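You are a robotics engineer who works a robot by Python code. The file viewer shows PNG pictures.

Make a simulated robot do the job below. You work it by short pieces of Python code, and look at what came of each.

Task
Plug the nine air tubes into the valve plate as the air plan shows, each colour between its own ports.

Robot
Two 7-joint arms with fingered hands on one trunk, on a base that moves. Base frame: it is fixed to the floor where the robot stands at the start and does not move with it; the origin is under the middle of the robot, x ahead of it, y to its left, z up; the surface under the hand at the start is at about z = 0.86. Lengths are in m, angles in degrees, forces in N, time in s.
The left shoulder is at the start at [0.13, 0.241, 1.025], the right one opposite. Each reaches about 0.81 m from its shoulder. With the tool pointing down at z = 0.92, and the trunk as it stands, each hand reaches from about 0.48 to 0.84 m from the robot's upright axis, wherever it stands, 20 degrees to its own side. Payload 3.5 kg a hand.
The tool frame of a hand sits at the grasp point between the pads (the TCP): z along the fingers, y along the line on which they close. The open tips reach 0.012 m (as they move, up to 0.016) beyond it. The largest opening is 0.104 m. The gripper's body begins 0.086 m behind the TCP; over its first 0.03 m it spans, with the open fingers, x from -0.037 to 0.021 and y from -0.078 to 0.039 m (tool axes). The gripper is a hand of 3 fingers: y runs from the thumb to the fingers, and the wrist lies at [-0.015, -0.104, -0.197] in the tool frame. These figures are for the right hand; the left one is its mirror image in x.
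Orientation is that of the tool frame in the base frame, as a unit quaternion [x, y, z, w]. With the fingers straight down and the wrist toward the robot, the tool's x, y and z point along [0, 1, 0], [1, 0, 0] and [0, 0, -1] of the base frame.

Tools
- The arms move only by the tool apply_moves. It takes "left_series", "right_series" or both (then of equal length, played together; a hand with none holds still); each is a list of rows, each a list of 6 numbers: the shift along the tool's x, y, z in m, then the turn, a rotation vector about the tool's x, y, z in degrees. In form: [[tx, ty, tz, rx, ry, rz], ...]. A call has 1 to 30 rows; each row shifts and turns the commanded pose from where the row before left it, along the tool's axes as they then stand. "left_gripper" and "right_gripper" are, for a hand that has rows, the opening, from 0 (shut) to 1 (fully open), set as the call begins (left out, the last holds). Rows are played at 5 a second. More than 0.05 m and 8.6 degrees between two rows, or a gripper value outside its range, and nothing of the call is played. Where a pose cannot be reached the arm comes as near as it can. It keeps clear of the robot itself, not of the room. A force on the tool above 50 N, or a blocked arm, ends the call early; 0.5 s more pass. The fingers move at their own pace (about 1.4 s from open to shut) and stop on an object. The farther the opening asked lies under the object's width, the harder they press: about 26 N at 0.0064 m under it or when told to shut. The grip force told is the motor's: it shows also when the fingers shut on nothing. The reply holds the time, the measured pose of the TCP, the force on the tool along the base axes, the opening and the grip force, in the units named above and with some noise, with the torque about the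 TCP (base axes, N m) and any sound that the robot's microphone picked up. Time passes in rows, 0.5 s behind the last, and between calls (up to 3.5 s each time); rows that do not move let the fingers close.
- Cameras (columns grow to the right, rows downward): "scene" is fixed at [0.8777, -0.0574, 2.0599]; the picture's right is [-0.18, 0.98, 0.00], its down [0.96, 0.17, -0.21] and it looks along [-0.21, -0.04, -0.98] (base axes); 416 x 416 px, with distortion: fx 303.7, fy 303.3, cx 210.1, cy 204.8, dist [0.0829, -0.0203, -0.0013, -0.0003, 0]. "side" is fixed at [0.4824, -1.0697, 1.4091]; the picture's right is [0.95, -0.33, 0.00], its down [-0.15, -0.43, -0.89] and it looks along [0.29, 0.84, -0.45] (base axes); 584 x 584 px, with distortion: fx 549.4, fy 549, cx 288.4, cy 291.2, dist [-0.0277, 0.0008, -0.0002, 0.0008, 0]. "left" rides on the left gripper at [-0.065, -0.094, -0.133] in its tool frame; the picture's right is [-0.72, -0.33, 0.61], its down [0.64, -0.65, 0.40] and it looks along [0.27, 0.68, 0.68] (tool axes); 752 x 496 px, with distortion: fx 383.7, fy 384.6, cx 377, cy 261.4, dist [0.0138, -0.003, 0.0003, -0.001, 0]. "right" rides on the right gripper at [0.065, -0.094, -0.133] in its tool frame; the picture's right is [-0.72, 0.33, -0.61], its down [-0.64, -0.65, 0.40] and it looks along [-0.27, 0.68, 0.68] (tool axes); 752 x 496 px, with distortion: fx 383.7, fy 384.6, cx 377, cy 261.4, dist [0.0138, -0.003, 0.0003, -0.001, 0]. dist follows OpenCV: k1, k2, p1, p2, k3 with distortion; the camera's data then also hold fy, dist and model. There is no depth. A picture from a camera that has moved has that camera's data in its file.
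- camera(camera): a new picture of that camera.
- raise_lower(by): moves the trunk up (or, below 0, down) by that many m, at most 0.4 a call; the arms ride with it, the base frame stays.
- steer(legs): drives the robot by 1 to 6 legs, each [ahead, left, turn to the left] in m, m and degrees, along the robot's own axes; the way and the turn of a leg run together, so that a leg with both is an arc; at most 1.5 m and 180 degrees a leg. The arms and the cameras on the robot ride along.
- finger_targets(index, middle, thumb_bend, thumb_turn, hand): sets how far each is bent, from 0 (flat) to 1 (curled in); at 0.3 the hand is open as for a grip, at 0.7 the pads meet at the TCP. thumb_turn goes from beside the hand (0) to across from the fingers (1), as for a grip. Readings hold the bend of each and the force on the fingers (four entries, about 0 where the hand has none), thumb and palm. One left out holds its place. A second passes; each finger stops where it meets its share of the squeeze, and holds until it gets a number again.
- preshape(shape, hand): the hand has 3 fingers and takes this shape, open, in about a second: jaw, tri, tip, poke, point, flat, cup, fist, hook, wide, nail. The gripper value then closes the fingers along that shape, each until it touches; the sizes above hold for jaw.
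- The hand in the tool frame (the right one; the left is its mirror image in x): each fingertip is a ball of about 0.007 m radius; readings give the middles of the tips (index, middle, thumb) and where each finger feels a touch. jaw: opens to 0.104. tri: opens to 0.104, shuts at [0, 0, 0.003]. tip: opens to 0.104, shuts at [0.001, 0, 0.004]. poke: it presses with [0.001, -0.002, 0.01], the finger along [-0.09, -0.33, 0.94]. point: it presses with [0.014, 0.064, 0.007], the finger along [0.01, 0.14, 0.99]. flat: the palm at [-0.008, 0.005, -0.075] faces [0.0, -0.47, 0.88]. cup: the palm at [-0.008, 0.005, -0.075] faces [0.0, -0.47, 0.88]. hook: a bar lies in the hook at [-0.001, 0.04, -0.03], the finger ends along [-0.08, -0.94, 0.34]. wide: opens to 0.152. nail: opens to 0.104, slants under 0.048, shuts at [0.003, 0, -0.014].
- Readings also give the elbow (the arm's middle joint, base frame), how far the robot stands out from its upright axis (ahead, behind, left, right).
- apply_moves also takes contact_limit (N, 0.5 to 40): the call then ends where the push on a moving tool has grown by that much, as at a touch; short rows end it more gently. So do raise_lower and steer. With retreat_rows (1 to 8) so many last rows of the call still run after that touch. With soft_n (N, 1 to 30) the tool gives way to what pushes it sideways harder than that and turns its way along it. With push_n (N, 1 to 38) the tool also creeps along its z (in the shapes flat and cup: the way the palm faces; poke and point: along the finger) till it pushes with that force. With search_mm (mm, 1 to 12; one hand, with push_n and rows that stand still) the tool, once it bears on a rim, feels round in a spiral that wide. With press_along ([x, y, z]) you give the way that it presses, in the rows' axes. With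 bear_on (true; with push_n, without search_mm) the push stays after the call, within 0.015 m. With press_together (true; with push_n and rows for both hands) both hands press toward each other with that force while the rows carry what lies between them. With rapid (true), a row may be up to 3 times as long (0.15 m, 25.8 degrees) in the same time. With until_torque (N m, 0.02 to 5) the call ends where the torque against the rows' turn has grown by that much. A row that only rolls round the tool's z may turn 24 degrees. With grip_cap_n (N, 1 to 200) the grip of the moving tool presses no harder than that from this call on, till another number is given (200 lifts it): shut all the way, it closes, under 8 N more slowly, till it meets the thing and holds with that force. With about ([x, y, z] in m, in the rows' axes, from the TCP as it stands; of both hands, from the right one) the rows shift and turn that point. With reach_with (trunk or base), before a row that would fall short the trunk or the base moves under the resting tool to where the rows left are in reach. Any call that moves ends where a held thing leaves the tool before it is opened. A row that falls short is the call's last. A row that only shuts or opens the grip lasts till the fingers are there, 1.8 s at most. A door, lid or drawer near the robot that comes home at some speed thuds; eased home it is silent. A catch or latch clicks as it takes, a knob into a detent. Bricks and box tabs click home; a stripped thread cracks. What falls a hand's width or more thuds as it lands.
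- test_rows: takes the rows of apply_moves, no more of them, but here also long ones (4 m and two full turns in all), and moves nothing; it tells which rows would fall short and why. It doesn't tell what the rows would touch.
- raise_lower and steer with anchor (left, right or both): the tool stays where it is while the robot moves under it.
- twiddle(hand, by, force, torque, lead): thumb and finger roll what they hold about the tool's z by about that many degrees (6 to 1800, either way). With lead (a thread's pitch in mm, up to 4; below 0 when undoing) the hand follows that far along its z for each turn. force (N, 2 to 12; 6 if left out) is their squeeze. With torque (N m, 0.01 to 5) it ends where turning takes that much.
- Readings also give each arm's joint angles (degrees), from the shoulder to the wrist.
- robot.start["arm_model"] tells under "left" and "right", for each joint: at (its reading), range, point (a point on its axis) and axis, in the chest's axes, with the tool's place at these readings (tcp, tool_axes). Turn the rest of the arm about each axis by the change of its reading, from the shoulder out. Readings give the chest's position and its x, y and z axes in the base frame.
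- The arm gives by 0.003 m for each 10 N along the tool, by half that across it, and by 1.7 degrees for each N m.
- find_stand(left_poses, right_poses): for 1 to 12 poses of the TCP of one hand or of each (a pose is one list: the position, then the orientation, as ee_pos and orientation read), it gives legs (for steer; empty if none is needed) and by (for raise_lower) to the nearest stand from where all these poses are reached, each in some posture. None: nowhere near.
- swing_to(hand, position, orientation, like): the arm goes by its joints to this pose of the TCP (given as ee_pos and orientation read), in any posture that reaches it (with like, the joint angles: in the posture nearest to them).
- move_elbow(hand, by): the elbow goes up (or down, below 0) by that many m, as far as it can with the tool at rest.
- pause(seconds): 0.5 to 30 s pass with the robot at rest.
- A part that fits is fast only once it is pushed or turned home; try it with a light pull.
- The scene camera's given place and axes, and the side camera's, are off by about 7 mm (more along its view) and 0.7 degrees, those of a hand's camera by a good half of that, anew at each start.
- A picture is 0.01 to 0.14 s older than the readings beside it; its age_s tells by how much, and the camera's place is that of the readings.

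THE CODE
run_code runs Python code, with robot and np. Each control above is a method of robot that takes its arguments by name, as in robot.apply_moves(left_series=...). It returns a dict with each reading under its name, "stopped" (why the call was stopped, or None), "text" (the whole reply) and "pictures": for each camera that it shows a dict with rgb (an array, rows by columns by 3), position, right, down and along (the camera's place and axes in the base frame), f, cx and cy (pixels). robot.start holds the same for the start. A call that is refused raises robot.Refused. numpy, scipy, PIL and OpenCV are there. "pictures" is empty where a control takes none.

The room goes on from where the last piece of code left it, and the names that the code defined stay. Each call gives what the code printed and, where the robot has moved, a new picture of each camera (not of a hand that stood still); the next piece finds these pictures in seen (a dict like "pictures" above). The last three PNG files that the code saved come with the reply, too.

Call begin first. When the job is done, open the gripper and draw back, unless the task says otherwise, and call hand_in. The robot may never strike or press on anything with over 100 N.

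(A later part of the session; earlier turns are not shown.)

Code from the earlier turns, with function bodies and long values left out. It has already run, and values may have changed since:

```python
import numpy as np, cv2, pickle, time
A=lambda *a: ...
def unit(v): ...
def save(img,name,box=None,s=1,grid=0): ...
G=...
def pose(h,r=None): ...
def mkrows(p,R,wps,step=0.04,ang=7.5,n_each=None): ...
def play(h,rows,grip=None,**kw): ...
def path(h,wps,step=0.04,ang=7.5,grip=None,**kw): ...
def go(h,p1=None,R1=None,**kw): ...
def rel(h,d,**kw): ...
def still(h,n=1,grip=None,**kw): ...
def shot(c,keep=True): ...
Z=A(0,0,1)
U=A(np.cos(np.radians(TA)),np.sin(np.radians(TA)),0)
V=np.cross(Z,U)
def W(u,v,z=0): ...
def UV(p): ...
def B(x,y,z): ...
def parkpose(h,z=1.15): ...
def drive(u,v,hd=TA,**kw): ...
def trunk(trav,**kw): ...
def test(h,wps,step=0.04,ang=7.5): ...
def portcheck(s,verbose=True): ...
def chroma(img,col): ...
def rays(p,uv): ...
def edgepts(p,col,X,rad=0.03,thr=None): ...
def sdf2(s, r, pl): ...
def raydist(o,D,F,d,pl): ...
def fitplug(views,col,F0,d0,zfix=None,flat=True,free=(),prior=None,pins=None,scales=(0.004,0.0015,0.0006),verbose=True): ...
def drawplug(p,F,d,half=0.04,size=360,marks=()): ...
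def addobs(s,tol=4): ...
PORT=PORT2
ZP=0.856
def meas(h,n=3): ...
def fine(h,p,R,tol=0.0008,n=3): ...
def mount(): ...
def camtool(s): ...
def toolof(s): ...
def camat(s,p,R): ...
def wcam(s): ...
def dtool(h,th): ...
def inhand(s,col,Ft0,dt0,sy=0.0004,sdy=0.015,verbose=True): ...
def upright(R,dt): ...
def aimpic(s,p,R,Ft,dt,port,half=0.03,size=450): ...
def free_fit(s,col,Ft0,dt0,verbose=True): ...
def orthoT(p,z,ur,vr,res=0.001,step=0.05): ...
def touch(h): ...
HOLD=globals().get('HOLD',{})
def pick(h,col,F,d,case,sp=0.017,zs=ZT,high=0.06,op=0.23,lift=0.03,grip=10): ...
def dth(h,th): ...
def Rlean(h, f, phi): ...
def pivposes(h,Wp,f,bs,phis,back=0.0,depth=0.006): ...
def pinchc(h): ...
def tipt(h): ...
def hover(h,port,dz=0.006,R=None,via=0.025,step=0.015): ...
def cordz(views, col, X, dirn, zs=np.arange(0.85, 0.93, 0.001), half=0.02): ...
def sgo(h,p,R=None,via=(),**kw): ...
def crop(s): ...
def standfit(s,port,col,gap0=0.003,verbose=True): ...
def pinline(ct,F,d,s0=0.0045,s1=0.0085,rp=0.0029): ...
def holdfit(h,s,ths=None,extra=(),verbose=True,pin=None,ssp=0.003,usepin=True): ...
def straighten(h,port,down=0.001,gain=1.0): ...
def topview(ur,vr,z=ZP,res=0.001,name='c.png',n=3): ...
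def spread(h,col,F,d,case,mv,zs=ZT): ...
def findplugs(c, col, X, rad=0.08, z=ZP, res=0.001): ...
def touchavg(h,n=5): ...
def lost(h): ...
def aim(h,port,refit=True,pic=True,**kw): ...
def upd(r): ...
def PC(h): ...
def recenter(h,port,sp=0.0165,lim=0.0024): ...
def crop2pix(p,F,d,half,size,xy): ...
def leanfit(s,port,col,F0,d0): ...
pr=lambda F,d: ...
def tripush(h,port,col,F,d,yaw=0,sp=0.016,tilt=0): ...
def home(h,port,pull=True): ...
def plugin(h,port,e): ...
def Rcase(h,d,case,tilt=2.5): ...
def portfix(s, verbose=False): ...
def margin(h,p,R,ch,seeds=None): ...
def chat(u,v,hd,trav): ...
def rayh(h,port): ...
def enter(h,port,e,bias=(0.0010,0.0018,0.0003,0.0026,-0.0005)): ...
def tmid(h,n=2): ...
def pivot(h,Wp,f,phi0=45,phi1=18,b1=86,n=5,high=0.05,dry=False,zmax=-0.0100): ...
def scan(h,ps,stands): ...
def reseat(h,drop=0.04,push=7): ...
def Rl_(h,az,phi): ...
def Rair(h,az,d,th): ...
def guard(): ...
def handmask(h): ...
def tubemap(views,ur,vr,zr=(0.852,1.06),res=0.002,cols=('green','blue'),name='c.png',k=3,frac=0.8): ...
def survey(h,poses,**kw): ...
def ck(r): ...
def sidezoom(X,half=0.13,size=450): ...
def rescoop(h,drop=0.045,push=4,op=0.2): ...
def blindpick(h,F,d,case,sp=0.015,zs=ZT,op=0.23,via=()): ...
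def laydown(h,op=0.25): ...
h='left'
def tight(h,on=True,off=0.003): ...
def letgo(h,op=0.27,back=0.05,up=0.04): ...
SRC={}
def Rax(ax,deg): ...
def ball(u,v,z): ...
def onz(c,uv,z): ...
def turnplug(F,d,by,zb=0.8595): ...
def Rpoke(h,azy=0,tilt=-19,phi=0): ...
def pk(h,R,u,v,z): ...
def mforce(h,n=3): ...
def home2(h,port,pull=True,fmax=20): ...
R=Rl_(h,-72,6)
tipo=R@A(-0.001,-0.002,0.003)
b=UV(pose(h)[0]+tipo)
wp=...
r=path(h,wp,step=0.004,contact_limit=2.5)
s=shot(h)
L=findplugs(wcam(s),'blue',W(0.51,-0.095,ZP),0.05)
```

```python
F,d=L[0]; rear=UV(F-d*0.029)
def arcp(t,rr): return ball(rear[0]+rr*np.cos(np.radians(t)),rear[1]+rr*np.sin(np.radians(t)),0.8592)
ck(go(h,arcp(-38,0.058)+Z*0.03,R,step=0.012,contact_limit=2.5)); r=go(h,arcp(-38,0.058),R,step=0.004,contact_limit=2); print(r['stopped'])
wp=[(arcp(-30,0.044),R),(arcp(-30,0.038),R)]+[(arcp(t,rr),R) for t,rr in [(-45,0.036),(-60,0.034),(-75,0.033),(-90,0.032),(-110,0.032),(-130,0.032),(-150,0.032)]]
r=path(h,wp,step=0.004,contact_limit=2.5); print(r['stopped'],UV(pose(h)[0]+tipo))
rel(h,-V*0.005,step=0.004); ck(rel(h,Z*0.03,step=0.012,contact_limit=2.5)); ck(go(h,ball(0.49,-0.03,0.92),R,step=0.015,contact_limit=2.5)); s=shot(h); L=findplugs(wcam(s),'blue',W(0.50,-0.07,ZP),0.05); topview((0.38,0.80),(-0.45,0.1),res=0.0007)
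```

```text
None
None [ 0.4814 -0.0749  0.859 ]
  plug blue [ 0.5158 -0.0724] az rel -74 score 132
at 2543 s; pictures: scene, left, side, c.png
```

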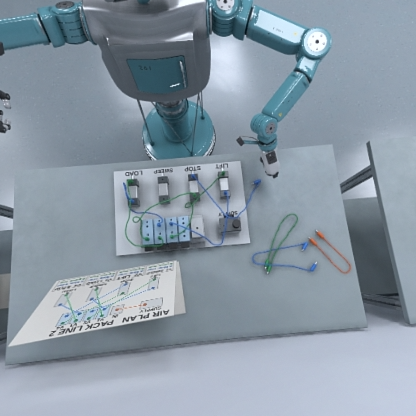

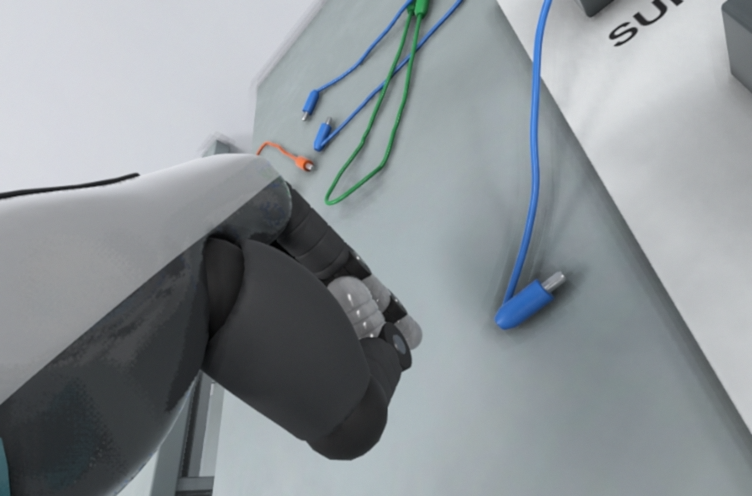

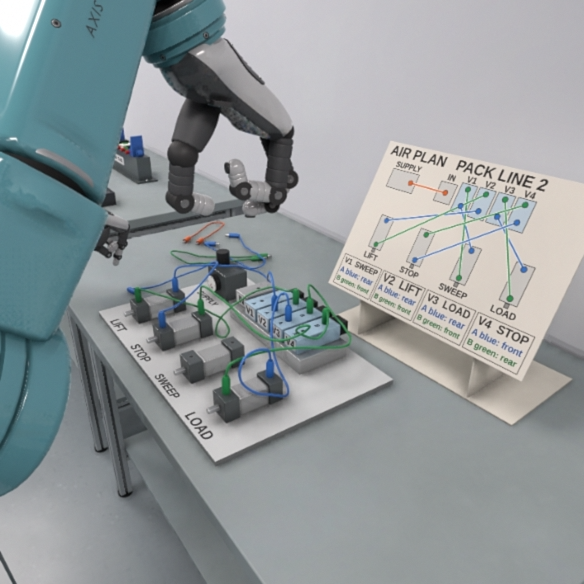

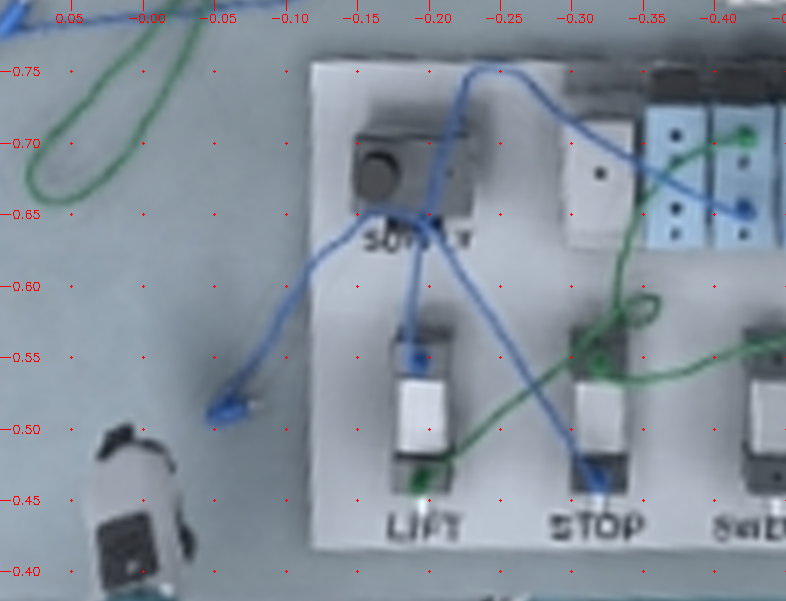

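```python
F,d=L[0]; rear=UV(F-d*0.029)
ck(go(h,arcp(-55,0.052)+Z*0.03,R,step=0.012,contact_limit=2.5)); r=go(h,arcp(-55,0.052),R,step=0.004,contact_limit=2); print(r['stopped'])
wp=[(arcp(t,rr),R) for t,rr in [(-54,0.036),(-62,0.030),(-75,0.028),(-90,0.027),(-110,0.027),(-130,0.028),(-150,0.029),(-165,0.030)]]
r=path(h,wp,step=0.004,contact_limit=2.5); print(r['stopped'],UV(pose(h)[0]+tipo))
rel(h,-V*0.005,step=0.004); ck(rel(h,Z*0.03,step=0.012,contact_limit=2.5)); ck(go(h,ball(0.48,-0.0,0.92),R,step=0.015,contact_limit=2.5)); s=shot(h); L=findplugs(wcam(s),'blue',W(0.49,-0.05,ZP),0.05); topview((0.38,0.80),(-0.45,0.1),res=0.0007)
```

```text
None
None [ 0.4784 -0.0511  0.8615]
  plug blue [ 0.4625 -0.0428] az rel -176 score 160
at 2559 s; pictures: scene, left, side, c.png
```

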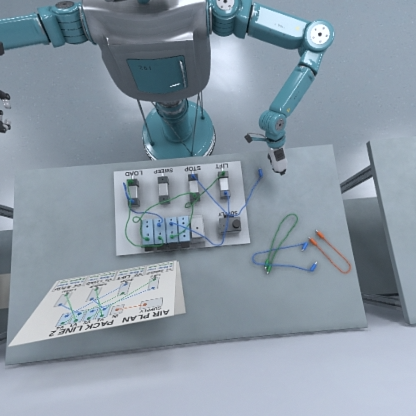

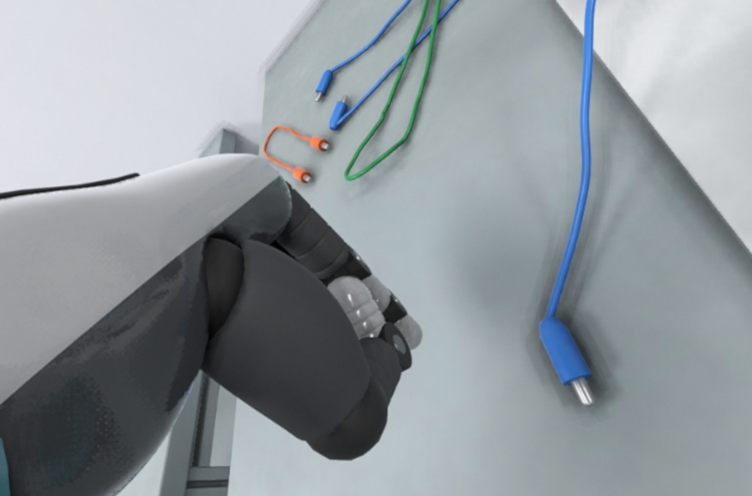

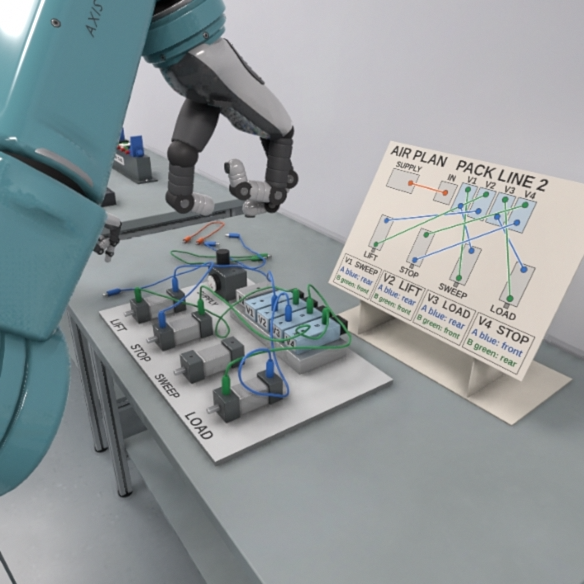

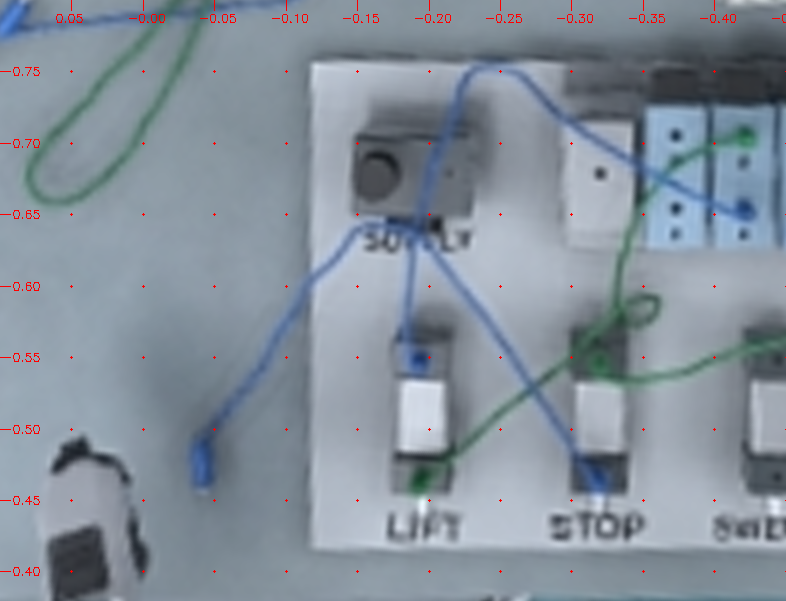

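```python
def pickup(h,col,F,d,sp=0.0155,case='A'):
    Rp=Rcase(h,d,case); pp_=F-d*sp; pp_[2]=0.845
    if pose(h)[0][2]<0.93: rel(h,Z*(0.94-pose(h)[0][2]),step=0.02)
    if G['st'][h+'_shape']!='nail': upd(robot.preshape(shape='nail',hand=h)); still(h,1,grip=0.23)
    sgo(h,pp_+Z*0.09,Rp,ang=8); pick(h,col,F,d,case,sp=sp); m=tmid(h,4); print('  mid',m*1000)
    if m[2]>-0.0138: rescoop(h)
    HOLD[h]['th']=2.0
F,d=L[0]; pickup(h,'blue',F,d)
```

```text
off target left 0.0041 0.5
  (touch)
  touch z 0.8435 expected 0.842
  w 0.024 ff [0.1, 0.0, 0.0, 0.0, 0.0] F [0.6, -0.1, 0.2] tips [[-3.1, 18.9, -13.5], [-2.0, -19.8, -15.4]] touch None
  w 0.0071 ff [7.0, 0.0, 0.0, 0.1, 7.2] F [-0.7, -0.9, 3.9] tips [[-3.3, 10.0, -12.6], [-3.4, -12.9, -15.4]] touch [[-4.1, 5.1, -11.9], None, [-2.8, -9.0, -14.4]]
  in tool F [-17.6  -2.9 -13. ] d [-0.999 -0.048 -0.005] pinch at 14.6 mm
  w 0.0061 ff [9.4, 0.0, 0.0, 0.1, 9.3] F [0.8, 0.8, 1.1] tips [[-4.6, 9.1, -12.8], [-2.8, -14.2, -14.6]] touch [[-4.0, 4.7, -14.5], None, [-2.8, -7.5, -14.8]]
  mid [ -3.525   -1.6    -14.5125]
at 2577 s; pictures: scene, left, side, a.png
```

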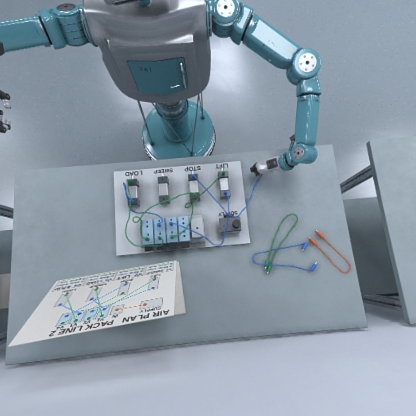

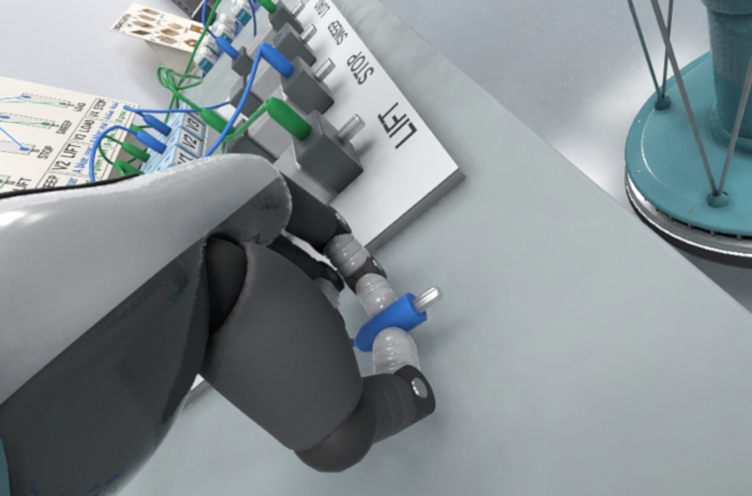

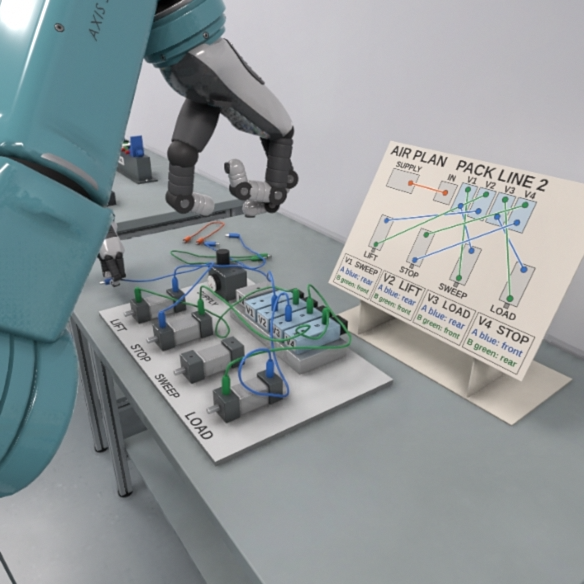

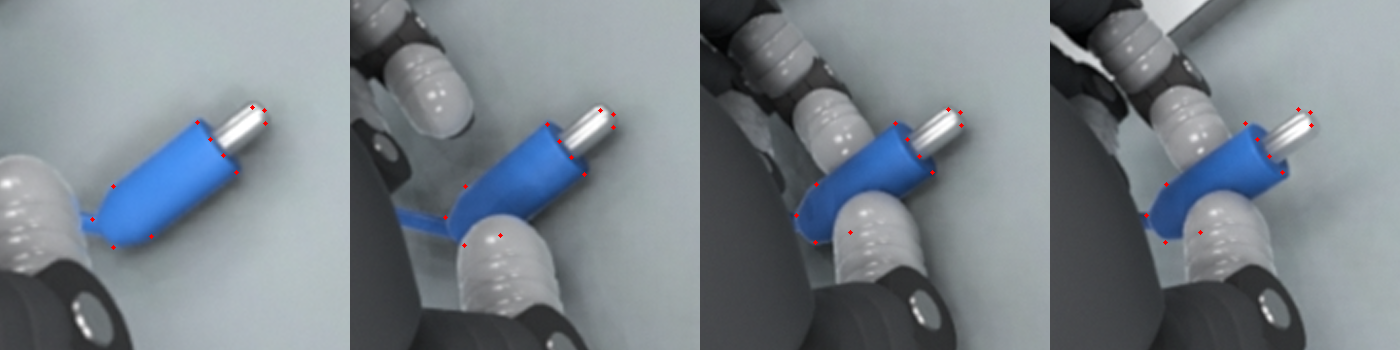

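```python
p,R=pose(h); ck(sgo(h,W(0.49,-0.06,0.99),R,step=0.02,contact_limit=3))
wp=[(W(0.49,-0.12,1.13),Rl_(h,-135,0)),(W(0.50,-0.18,1.24),Rl_(h,-90,5))]
print(test(h,wp)[:100]); ck(path(h,wp,step=0.015,ang=6)); print(tmid(h,2)*1000,G['st'][h+'_force'])
drive(-0.02,-0.55); print(UV(pose(h)[0]))
ck(sgo(h,W(0.48,-0.37,1.03),Rl_(h,-90,35),step=0.012,ang=5)); still(h,1); print(tmid(h,2)*1000)
pivot(h,PORT['SWEEPf']+V*0.020,-V,dry=True); topview((0.30,0.80),(-0.65,-0.10),z=0.93,res=0.0008)
```

```text
every row is in reach
left fingertips at the last pose, as now bent (base frame): [[0.54, -0.045, 1.
[ -3.975  -1.925 -14.325] [-0.7, -0.7, -0.5]
base [-0.0171 -0.5498] 15.0
[ 0.508  -0.3255  1.2423]
[ -3.575  -1.375 -14.65 ]
at 2596 s; pictures: scene, right, left, side, c.png
```

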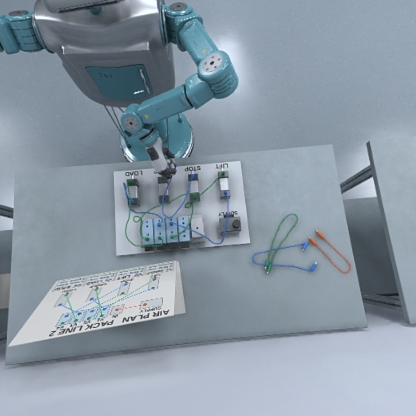

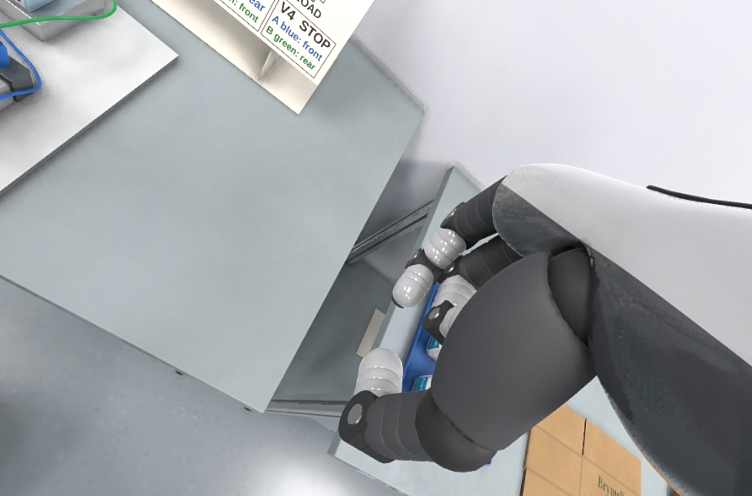

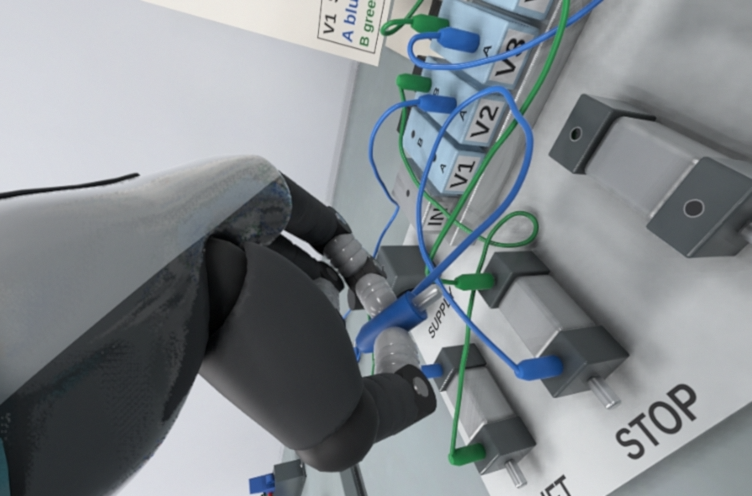

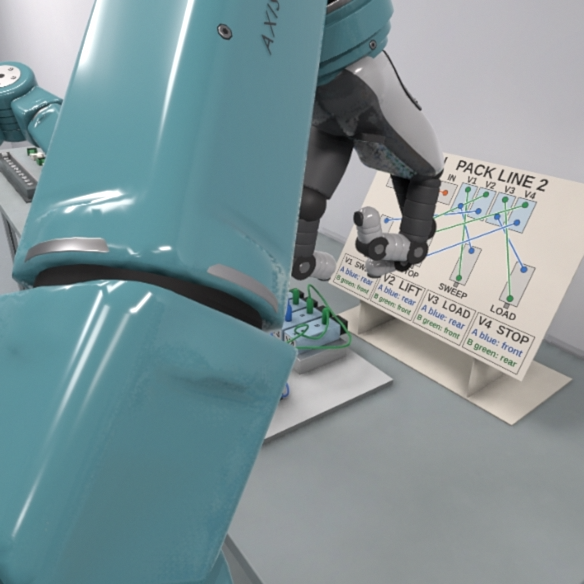

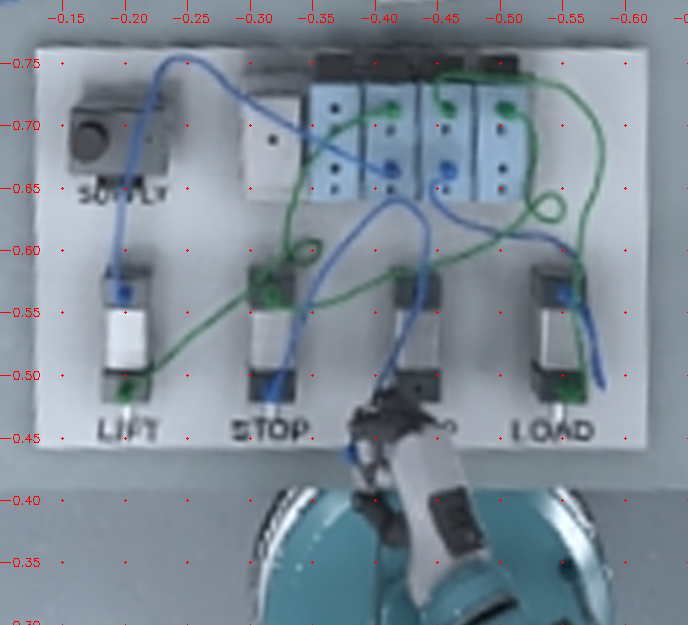

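```python
pivot(h,PORT['SWEEPf']+V*0.020,-V); topview((0.30,0.80),(-0.65,-0.10),z=0.93,res=0.0008)
```

```text
pivot 2:x3.3,z-14.4,g9 15:x3.3,z-13.8,g9 28:x3.8,z-13.5,g9 42:x3.8,z-11.1,g9 55:x3.2,z-11.2,g9 68:x2.2,z-11.1,g8 free z-11.9
  hold d [-0.6  -0.01  0.8 ] th 53.5 sp 15.9 off [ 3.1 -0.6  2.3] tip [-16.5  -2.9  10.2] score 133 pin 9.6/-0.10*
at 2614 s; pictures: scene, left, side, b.png, c.png
```

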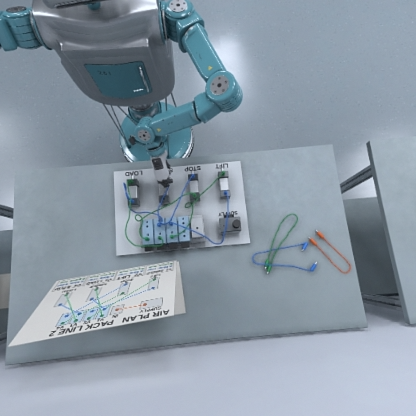

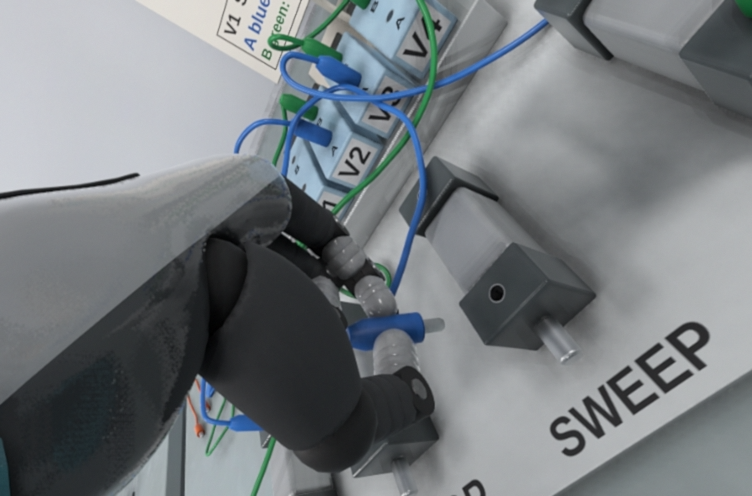

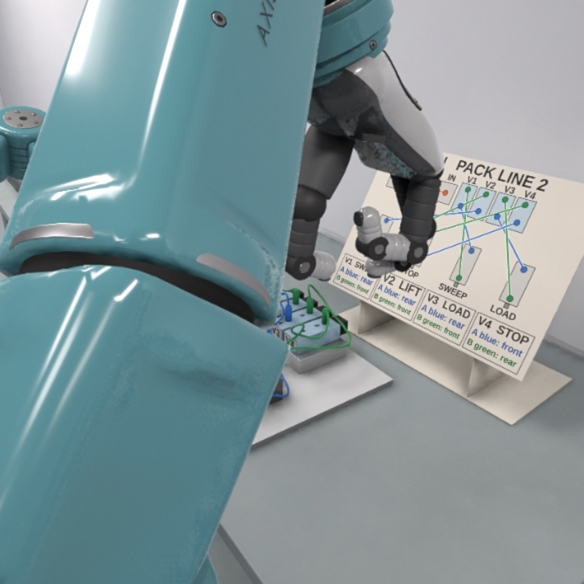

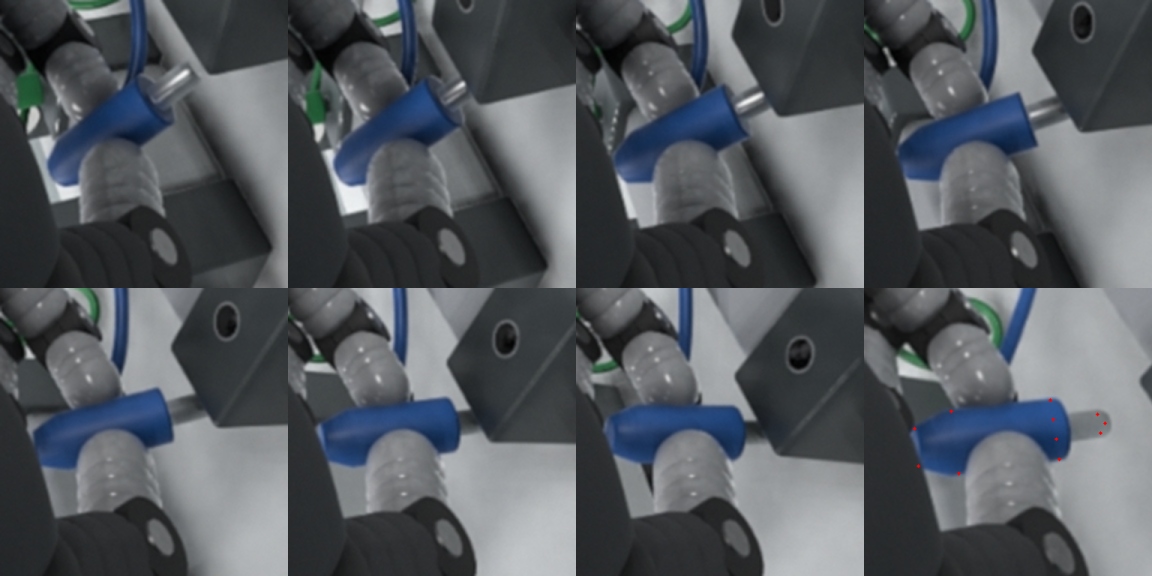

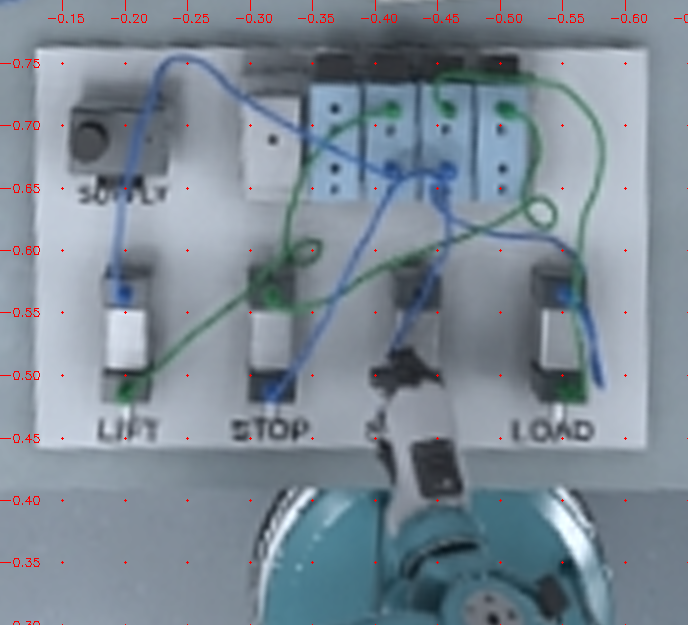

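```python
for k in range(3):
    m=tmid(h,5); print(m*1000,G['st'][h+'_finger forces'],G['st'][h+'_gripper_width'],G['st'][h+'_touch'])
s=shot(h); F,d=holdfit(h,s); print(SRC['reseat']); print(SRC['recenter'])
```

```text
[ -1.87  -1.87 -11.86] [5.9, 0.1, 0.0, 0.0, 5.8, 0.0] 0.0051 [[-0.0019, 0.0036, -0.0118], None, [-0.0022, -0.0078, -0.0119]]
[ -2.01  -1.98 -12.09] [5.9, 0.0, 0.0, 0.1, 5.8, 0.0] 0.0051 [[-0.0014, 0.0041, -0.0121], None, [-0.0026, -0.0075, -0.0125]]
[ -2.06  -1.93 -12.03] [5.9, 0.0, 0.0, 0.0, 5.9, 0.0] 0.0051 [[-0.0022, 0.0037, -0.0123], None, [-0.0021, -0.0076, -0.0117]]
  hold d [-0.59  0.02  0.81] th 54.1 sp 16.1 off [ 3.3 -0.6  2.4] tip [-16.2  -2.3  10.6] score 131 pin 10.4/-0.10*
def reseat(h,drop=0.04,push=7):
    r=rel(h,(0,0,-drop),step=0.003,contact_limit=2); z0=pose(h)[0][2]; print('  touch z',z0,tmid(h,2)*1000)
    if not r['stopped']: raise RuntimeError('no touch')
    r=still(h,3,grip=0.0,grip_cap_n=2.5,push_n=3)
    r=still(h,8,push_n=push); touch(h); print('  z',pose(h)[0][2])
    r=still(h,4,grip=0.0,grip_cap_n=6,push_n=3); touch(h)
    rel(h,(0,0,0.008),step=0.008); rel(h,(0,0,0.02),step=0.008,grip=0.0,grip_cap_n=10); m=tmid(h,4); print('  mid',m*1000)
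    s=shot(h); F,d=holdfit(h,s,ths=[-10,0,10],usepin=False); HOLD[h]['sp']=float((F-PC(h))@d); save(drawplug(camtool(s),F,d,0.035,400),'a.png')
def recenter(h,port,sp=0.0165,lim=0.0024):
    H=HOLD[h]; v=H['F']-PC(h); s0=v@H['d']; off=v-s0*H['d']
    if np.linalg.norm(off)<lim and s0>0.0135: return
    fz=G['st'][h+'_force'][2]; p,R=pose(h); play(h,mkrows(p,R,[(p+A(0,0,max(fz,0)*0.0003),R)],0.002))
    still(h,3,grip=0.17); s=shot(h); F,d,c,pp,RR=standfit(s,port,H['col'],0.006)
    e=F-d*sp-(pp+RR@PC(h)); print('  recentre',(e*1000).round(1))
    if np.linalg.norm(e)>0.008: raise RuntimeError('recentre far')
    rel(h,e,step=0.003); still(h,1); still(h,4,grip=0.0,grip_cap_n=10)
at 2618 s; pictures: scene, side
```

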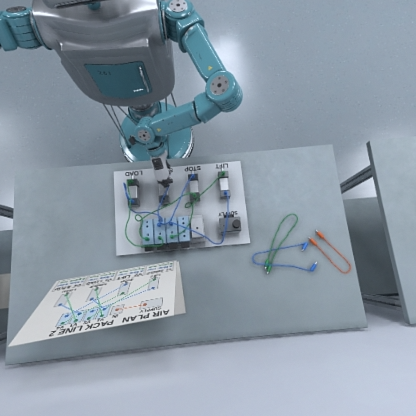

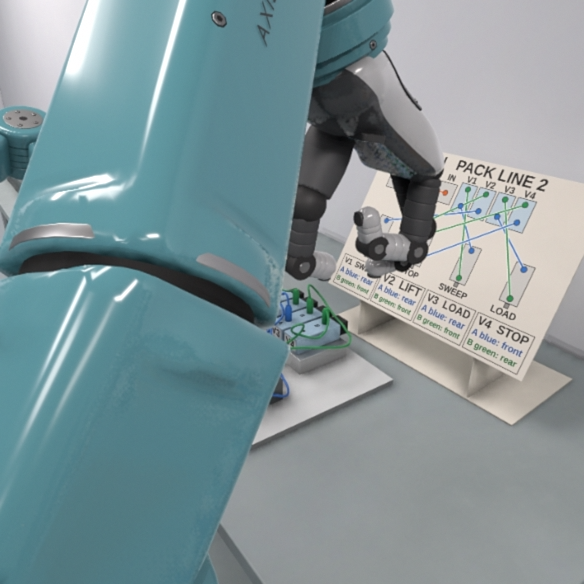

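```python
for k in range(2):
    r=ck(rel(h,Z*0.11+V*0.01,step=0.01,contact_limit=1.8)); print(UV(pose(h)[0]),tmid(h,2)*1000,r[h+'_force'])
topview((0.30,0.80),(-0.65,-0.10),z=0.95,res=0.0008)
```

```text
[ 0.4819 -0.3937  1.0405] [ -2.225  -1.825 -12.075] [0.2, 0.2, -0.9]
[ 0.4816 -0.384   1.1498] [ -1.85  -2.15 -12.  ] [-1.4, 0.2, -0.7]
at 2629 s; pictures: scene, left, side, c.png
```

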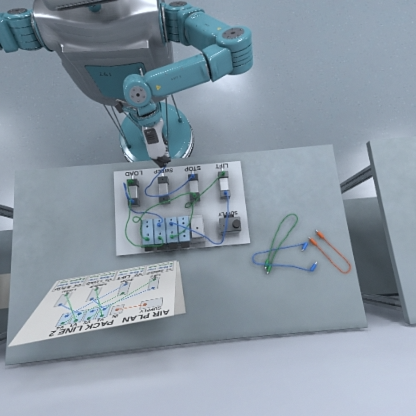

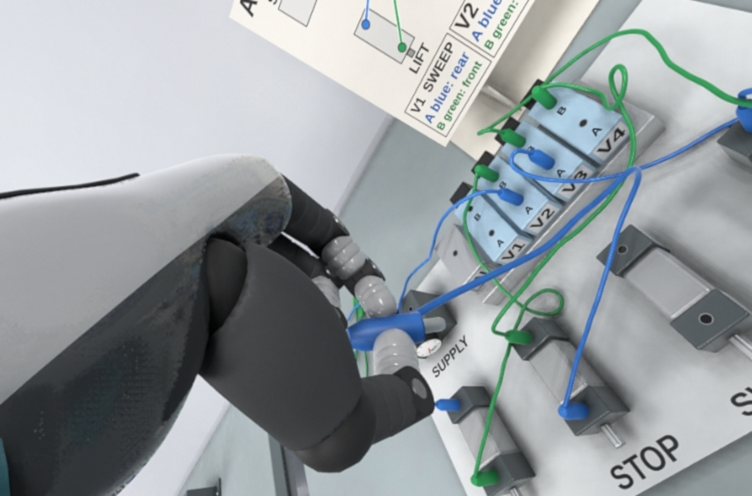

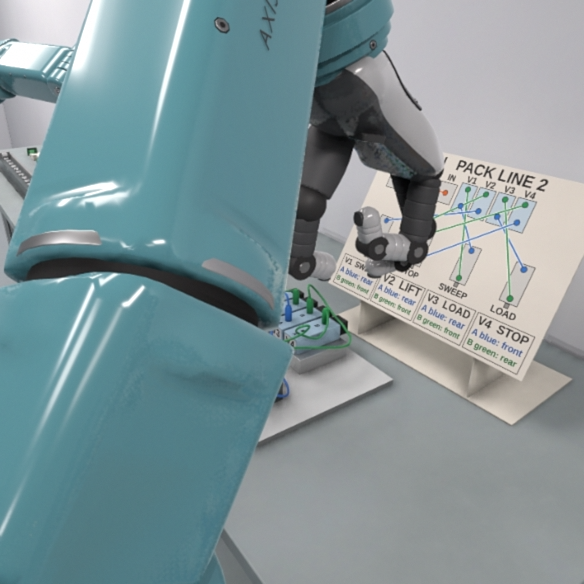

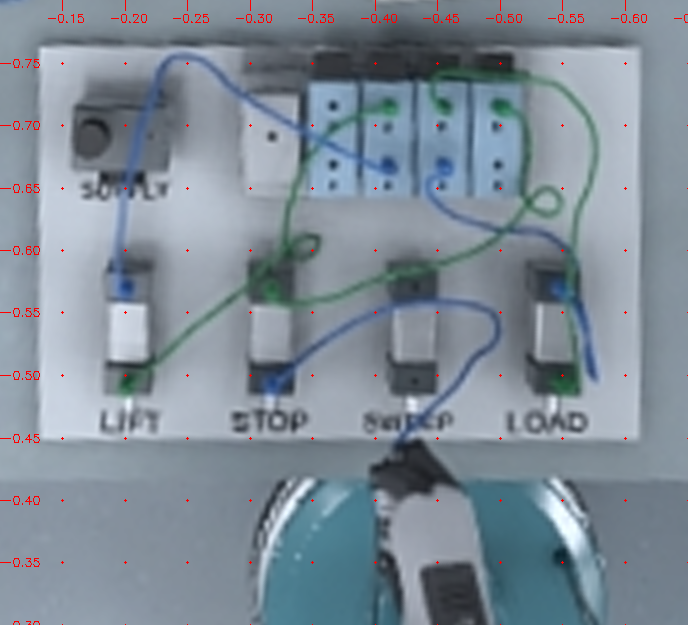

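```python
drive(0.04,-0.66); trunk(0.24); print(UV(pose(h)[0]),tmid(h,2)*1000)
H=HOLD[h]; s=shot(h); holdfit(h,s,ths=[H['th']-5,H['th'],H['th']+5])
Rh=upright(Rl_(h,-125,35),H['d'])
hover(h,'V4A',dz=0.06,via=0.05,R=Rh); s=shot(h); save(s['rgb'],'b.png'); topview((0.40,0.80),(-0.65,-0.15),z=0.95,res=0.0007); print(tmid(h,2)*1000)
```

```text
base [ 0.0374 -0.6581] 14.7
[ 0.5359 -0.4938  1.1029] [ -2.475  -2.25  -12.175]
  hold d [-0.88  0.11  0.46] th 27.9 sp 15.4 off [ 0.1 -0.6  0.2] tip [-27.    0.3  -1.5] score 40 pin 6.2/1.20*
[ -2.2    -1.75  -11.325]
at 2638 s; pictures: scene, right, left, side, b.png, c.png
```

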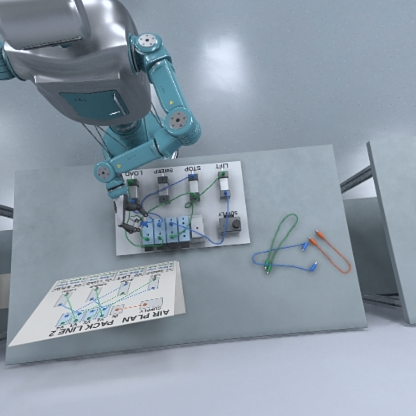

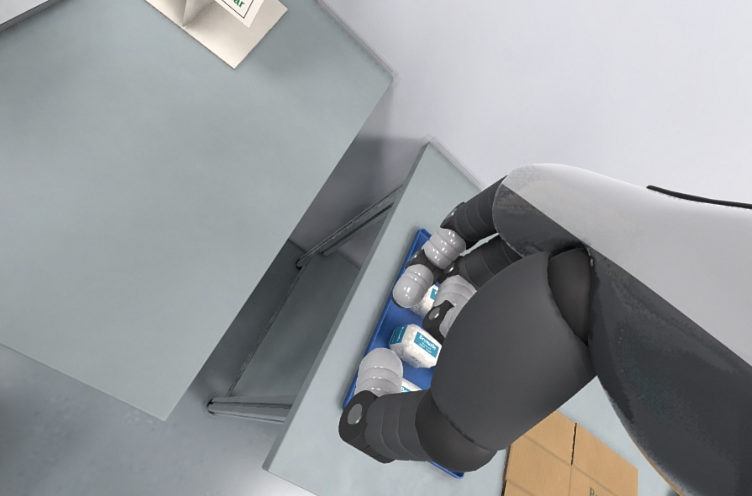

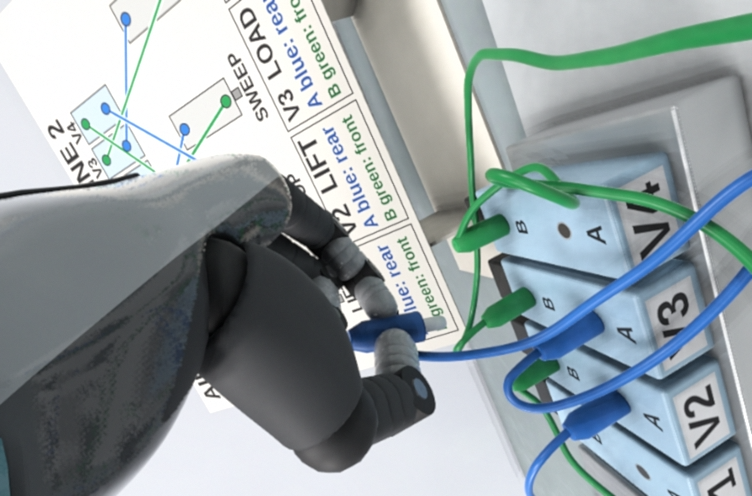

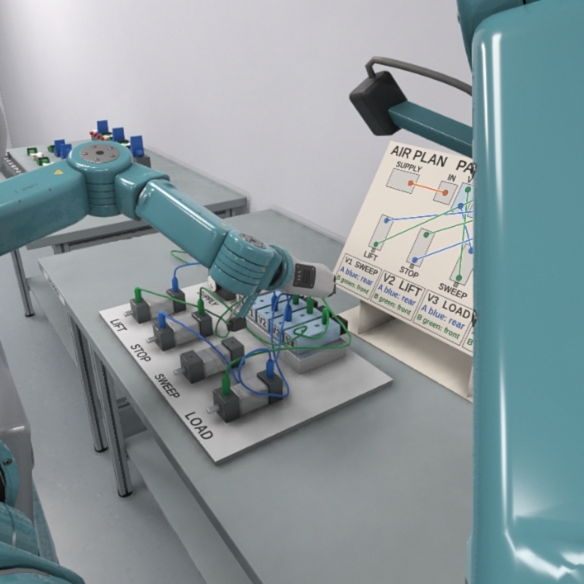

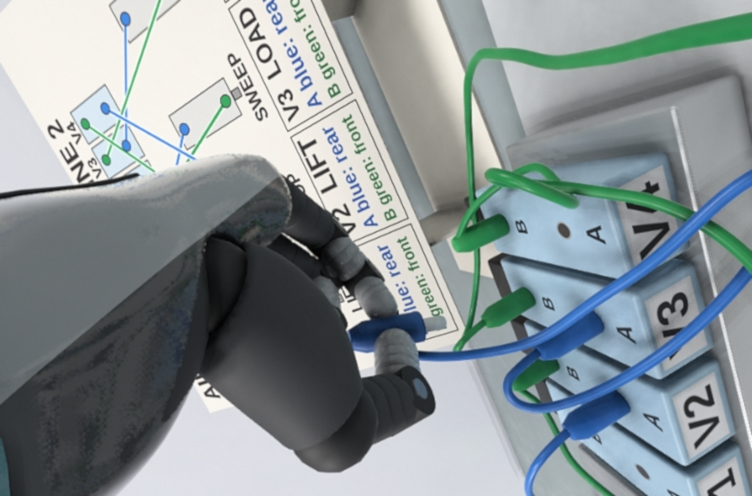

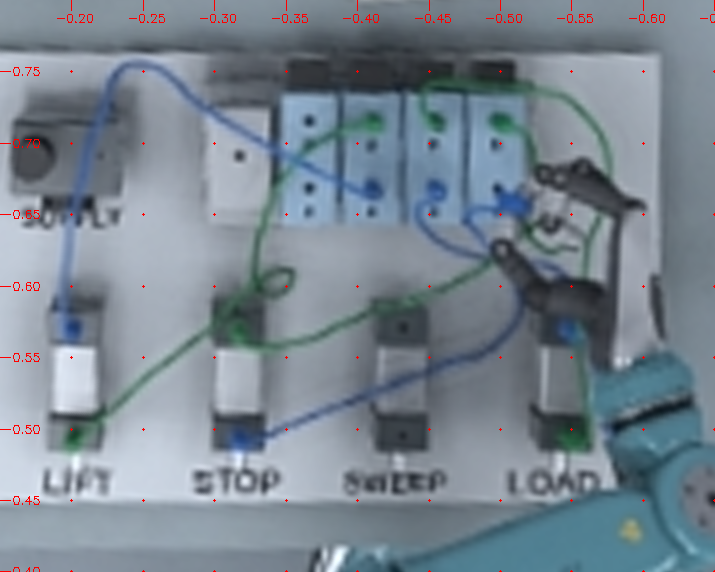

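```python
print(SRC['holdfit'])
H.update(th=54.0,d=unit(A(-0.59,0.0,0.81)),F=A(-0.0092,-0.0025,0.0008),sp=0.016)
Rh=upright(Rl_(h,-125,35),H['d']); hover(h,'V4A',dz=0.05,via=0,R=Rh)
tight(h,True,0.004); s=shot(h); F,d=holdfit(h,s,ths=[50,54,58]); save(drawplug(camtool(s),F,d,0.03,500),'a.png'); print(tmid(h,3)*1000)
```

```text
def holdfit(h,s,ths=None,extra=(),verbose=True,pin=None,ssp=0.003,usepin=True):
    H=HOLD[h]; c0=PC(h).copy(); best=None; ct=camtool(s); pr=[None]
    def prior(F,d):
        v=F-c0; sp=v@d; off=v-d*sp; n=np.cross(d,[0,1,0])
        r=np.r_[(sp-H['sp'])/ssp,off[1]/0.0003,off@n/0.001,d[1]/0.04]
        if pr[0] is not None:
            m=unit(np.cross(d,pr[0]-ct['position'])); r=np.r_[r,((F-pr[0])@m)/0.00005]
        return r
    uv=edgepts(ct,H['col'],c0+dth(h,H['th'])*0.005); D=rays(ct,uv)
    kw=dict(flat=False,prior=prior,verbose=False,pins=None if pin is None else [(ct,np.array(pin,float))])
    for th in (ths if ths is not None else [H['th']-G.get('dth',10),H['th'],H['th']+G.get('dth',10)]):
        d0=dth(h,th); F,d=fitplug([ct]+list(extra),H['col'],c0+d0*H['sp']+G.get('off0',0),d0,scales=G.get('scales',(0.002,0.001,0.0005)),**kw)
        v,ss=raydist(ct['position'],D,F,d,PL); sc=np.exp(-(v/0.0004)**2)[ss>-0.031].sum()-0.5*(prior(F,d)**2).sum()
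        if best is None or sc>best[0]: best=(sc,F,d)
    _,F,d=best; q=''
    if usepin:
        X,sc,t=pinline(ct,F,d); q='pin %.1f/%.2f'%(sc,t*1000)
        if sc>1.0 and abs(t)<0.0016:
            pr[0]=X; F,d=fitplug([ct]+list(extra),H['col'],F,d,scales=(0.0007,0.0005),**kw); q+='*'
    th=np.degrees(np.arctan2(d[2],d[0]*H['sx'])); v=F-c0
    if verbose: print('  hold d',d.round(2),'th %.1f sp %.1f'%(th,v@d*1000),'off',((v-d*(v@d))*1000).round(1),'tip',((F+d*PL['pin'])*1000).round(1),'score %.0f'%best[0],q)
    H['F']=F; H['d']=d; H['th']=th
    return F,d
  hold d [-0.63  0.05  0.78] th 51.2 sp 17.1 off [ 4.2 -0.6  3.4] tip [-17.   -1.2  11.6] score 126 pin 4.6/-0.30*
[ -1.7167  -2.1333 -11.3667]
at 2640 s; pictures: scene, left, side, a.png
```

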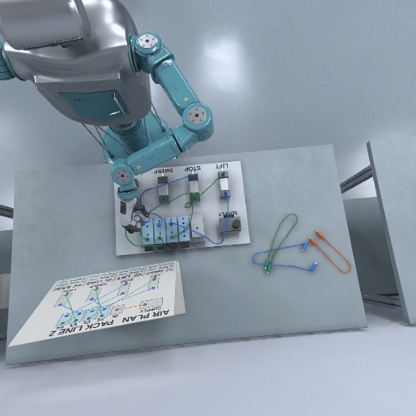

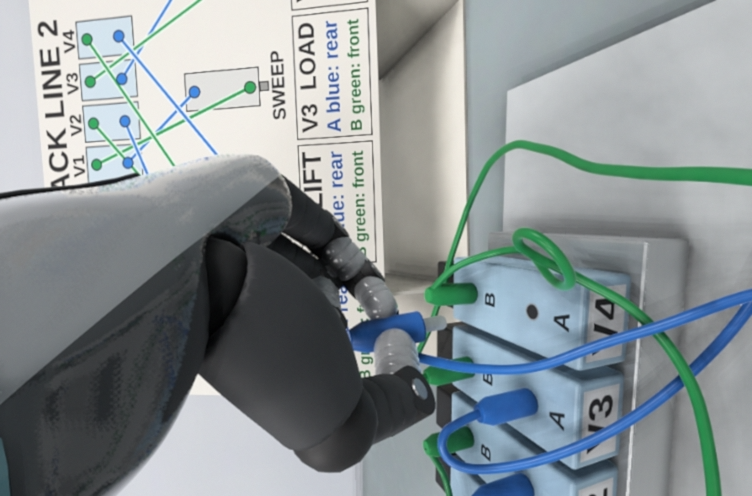

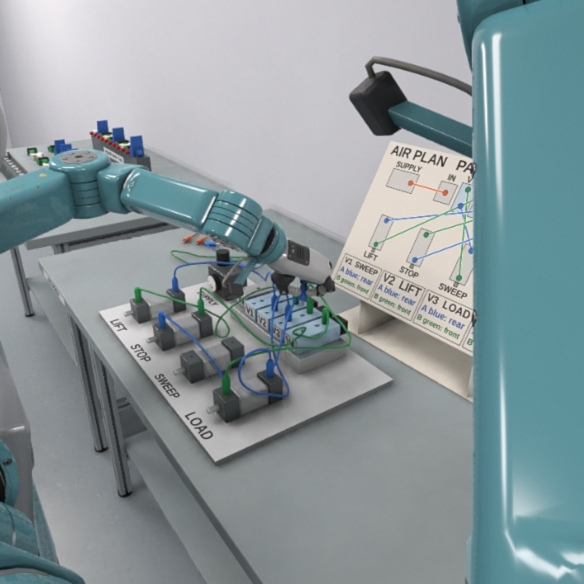

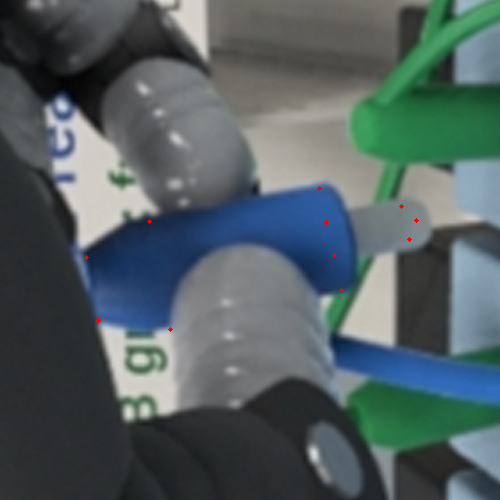

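```python
tight(h,True,0.005)
hover(h,'V4A',dz=0.007,via=0,step=0.012); e=aim(h,'V4A'); print(G['st'][h+'_touch'],G['st'][h+'_finger forces'])
```

```text
tip-port [-4.1 -3.2  8.3] lean [-6.5 -3.2] th 45 sp 15.8 off 5.1 ports 1 True Fz 0.9
[[-0.0025, 0.004, -0.0112], None, [-0.0023, -0.0081, -0.0111]] [5.4, 0.0, 0.1, 0.1, 5.3, 0.0]
at 2642 s; pictures: scene, left, side, a.png
```

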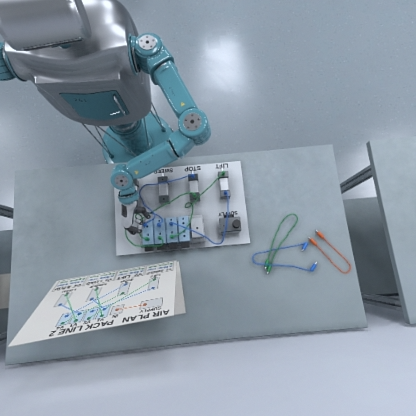

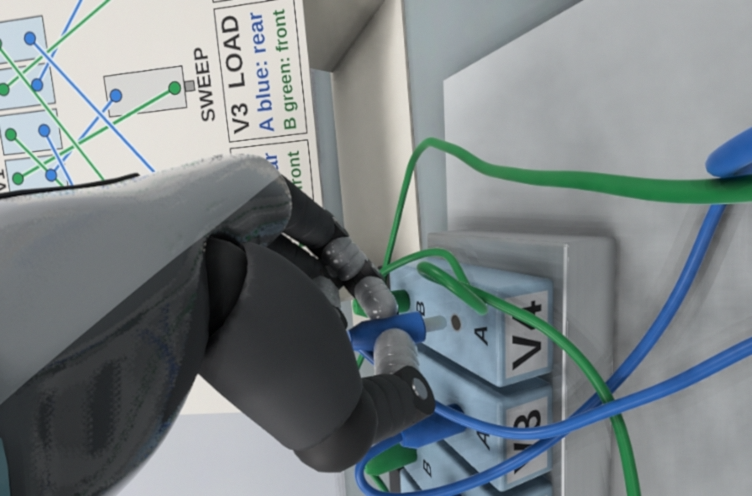

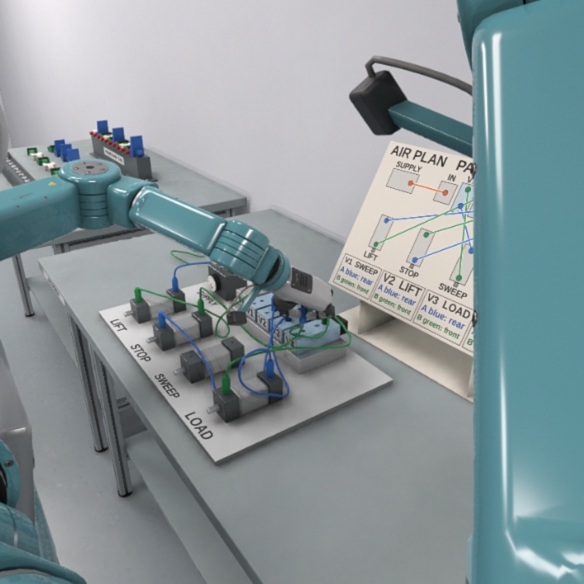

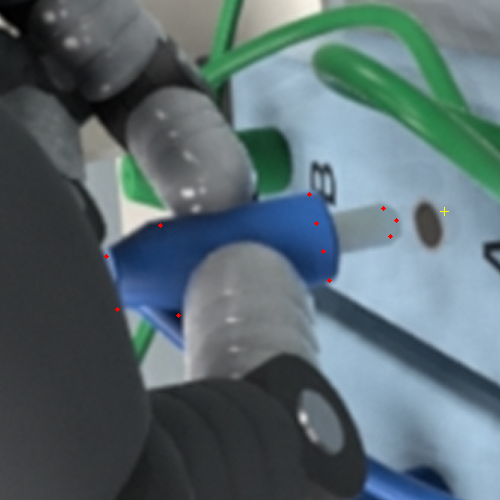

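```python
hover(h,'V4A',dz=0.006,via=0,step=0.008); e=aim(h,'V4A'); e=enter(h,'V4A',e)
```

```text
tip-port [2.6 2.  5.9] lean [3.1 1.3] th 48 sp 16.6 off 5.8 ports 1 True Fz -0.2
  tip-port [-0.7 -0.8  2.8] lean [0.4 0. ] th 45 sp 16.2 off 5.9 ports 1 True Fz 1.1
  tip-port [0.1 0.4 2.4] lean [-0.  -0.1] th 45 sp 16.1 off 5.9 ports 1 True Fz -0.5
  tip-port [1.4 0.4 2. ] lean [0.6 0.2] th 46 sp 16.2 off 5.9 ports 1 True Fz -0.1
  tip-port [ 2.   1.  -4.8] lean [1.8 2.1] th 48 sp 15.6 off 6.0 ports 0 False Fz 2.3
  w 0.0045 ff [10.1, 0.0, 0.0, 0.0, 10.1] F [-0.4, -0.2, 2.3] tips [[-3.0, 7.9, -12.6], [-1.6, -12.9, -15.9]] touch [[-2.3, 4.3, -9.3], None, [-1.7, -8.5, -9.7]]
at 2649 s; pictures: scene, left, side, a.png
```

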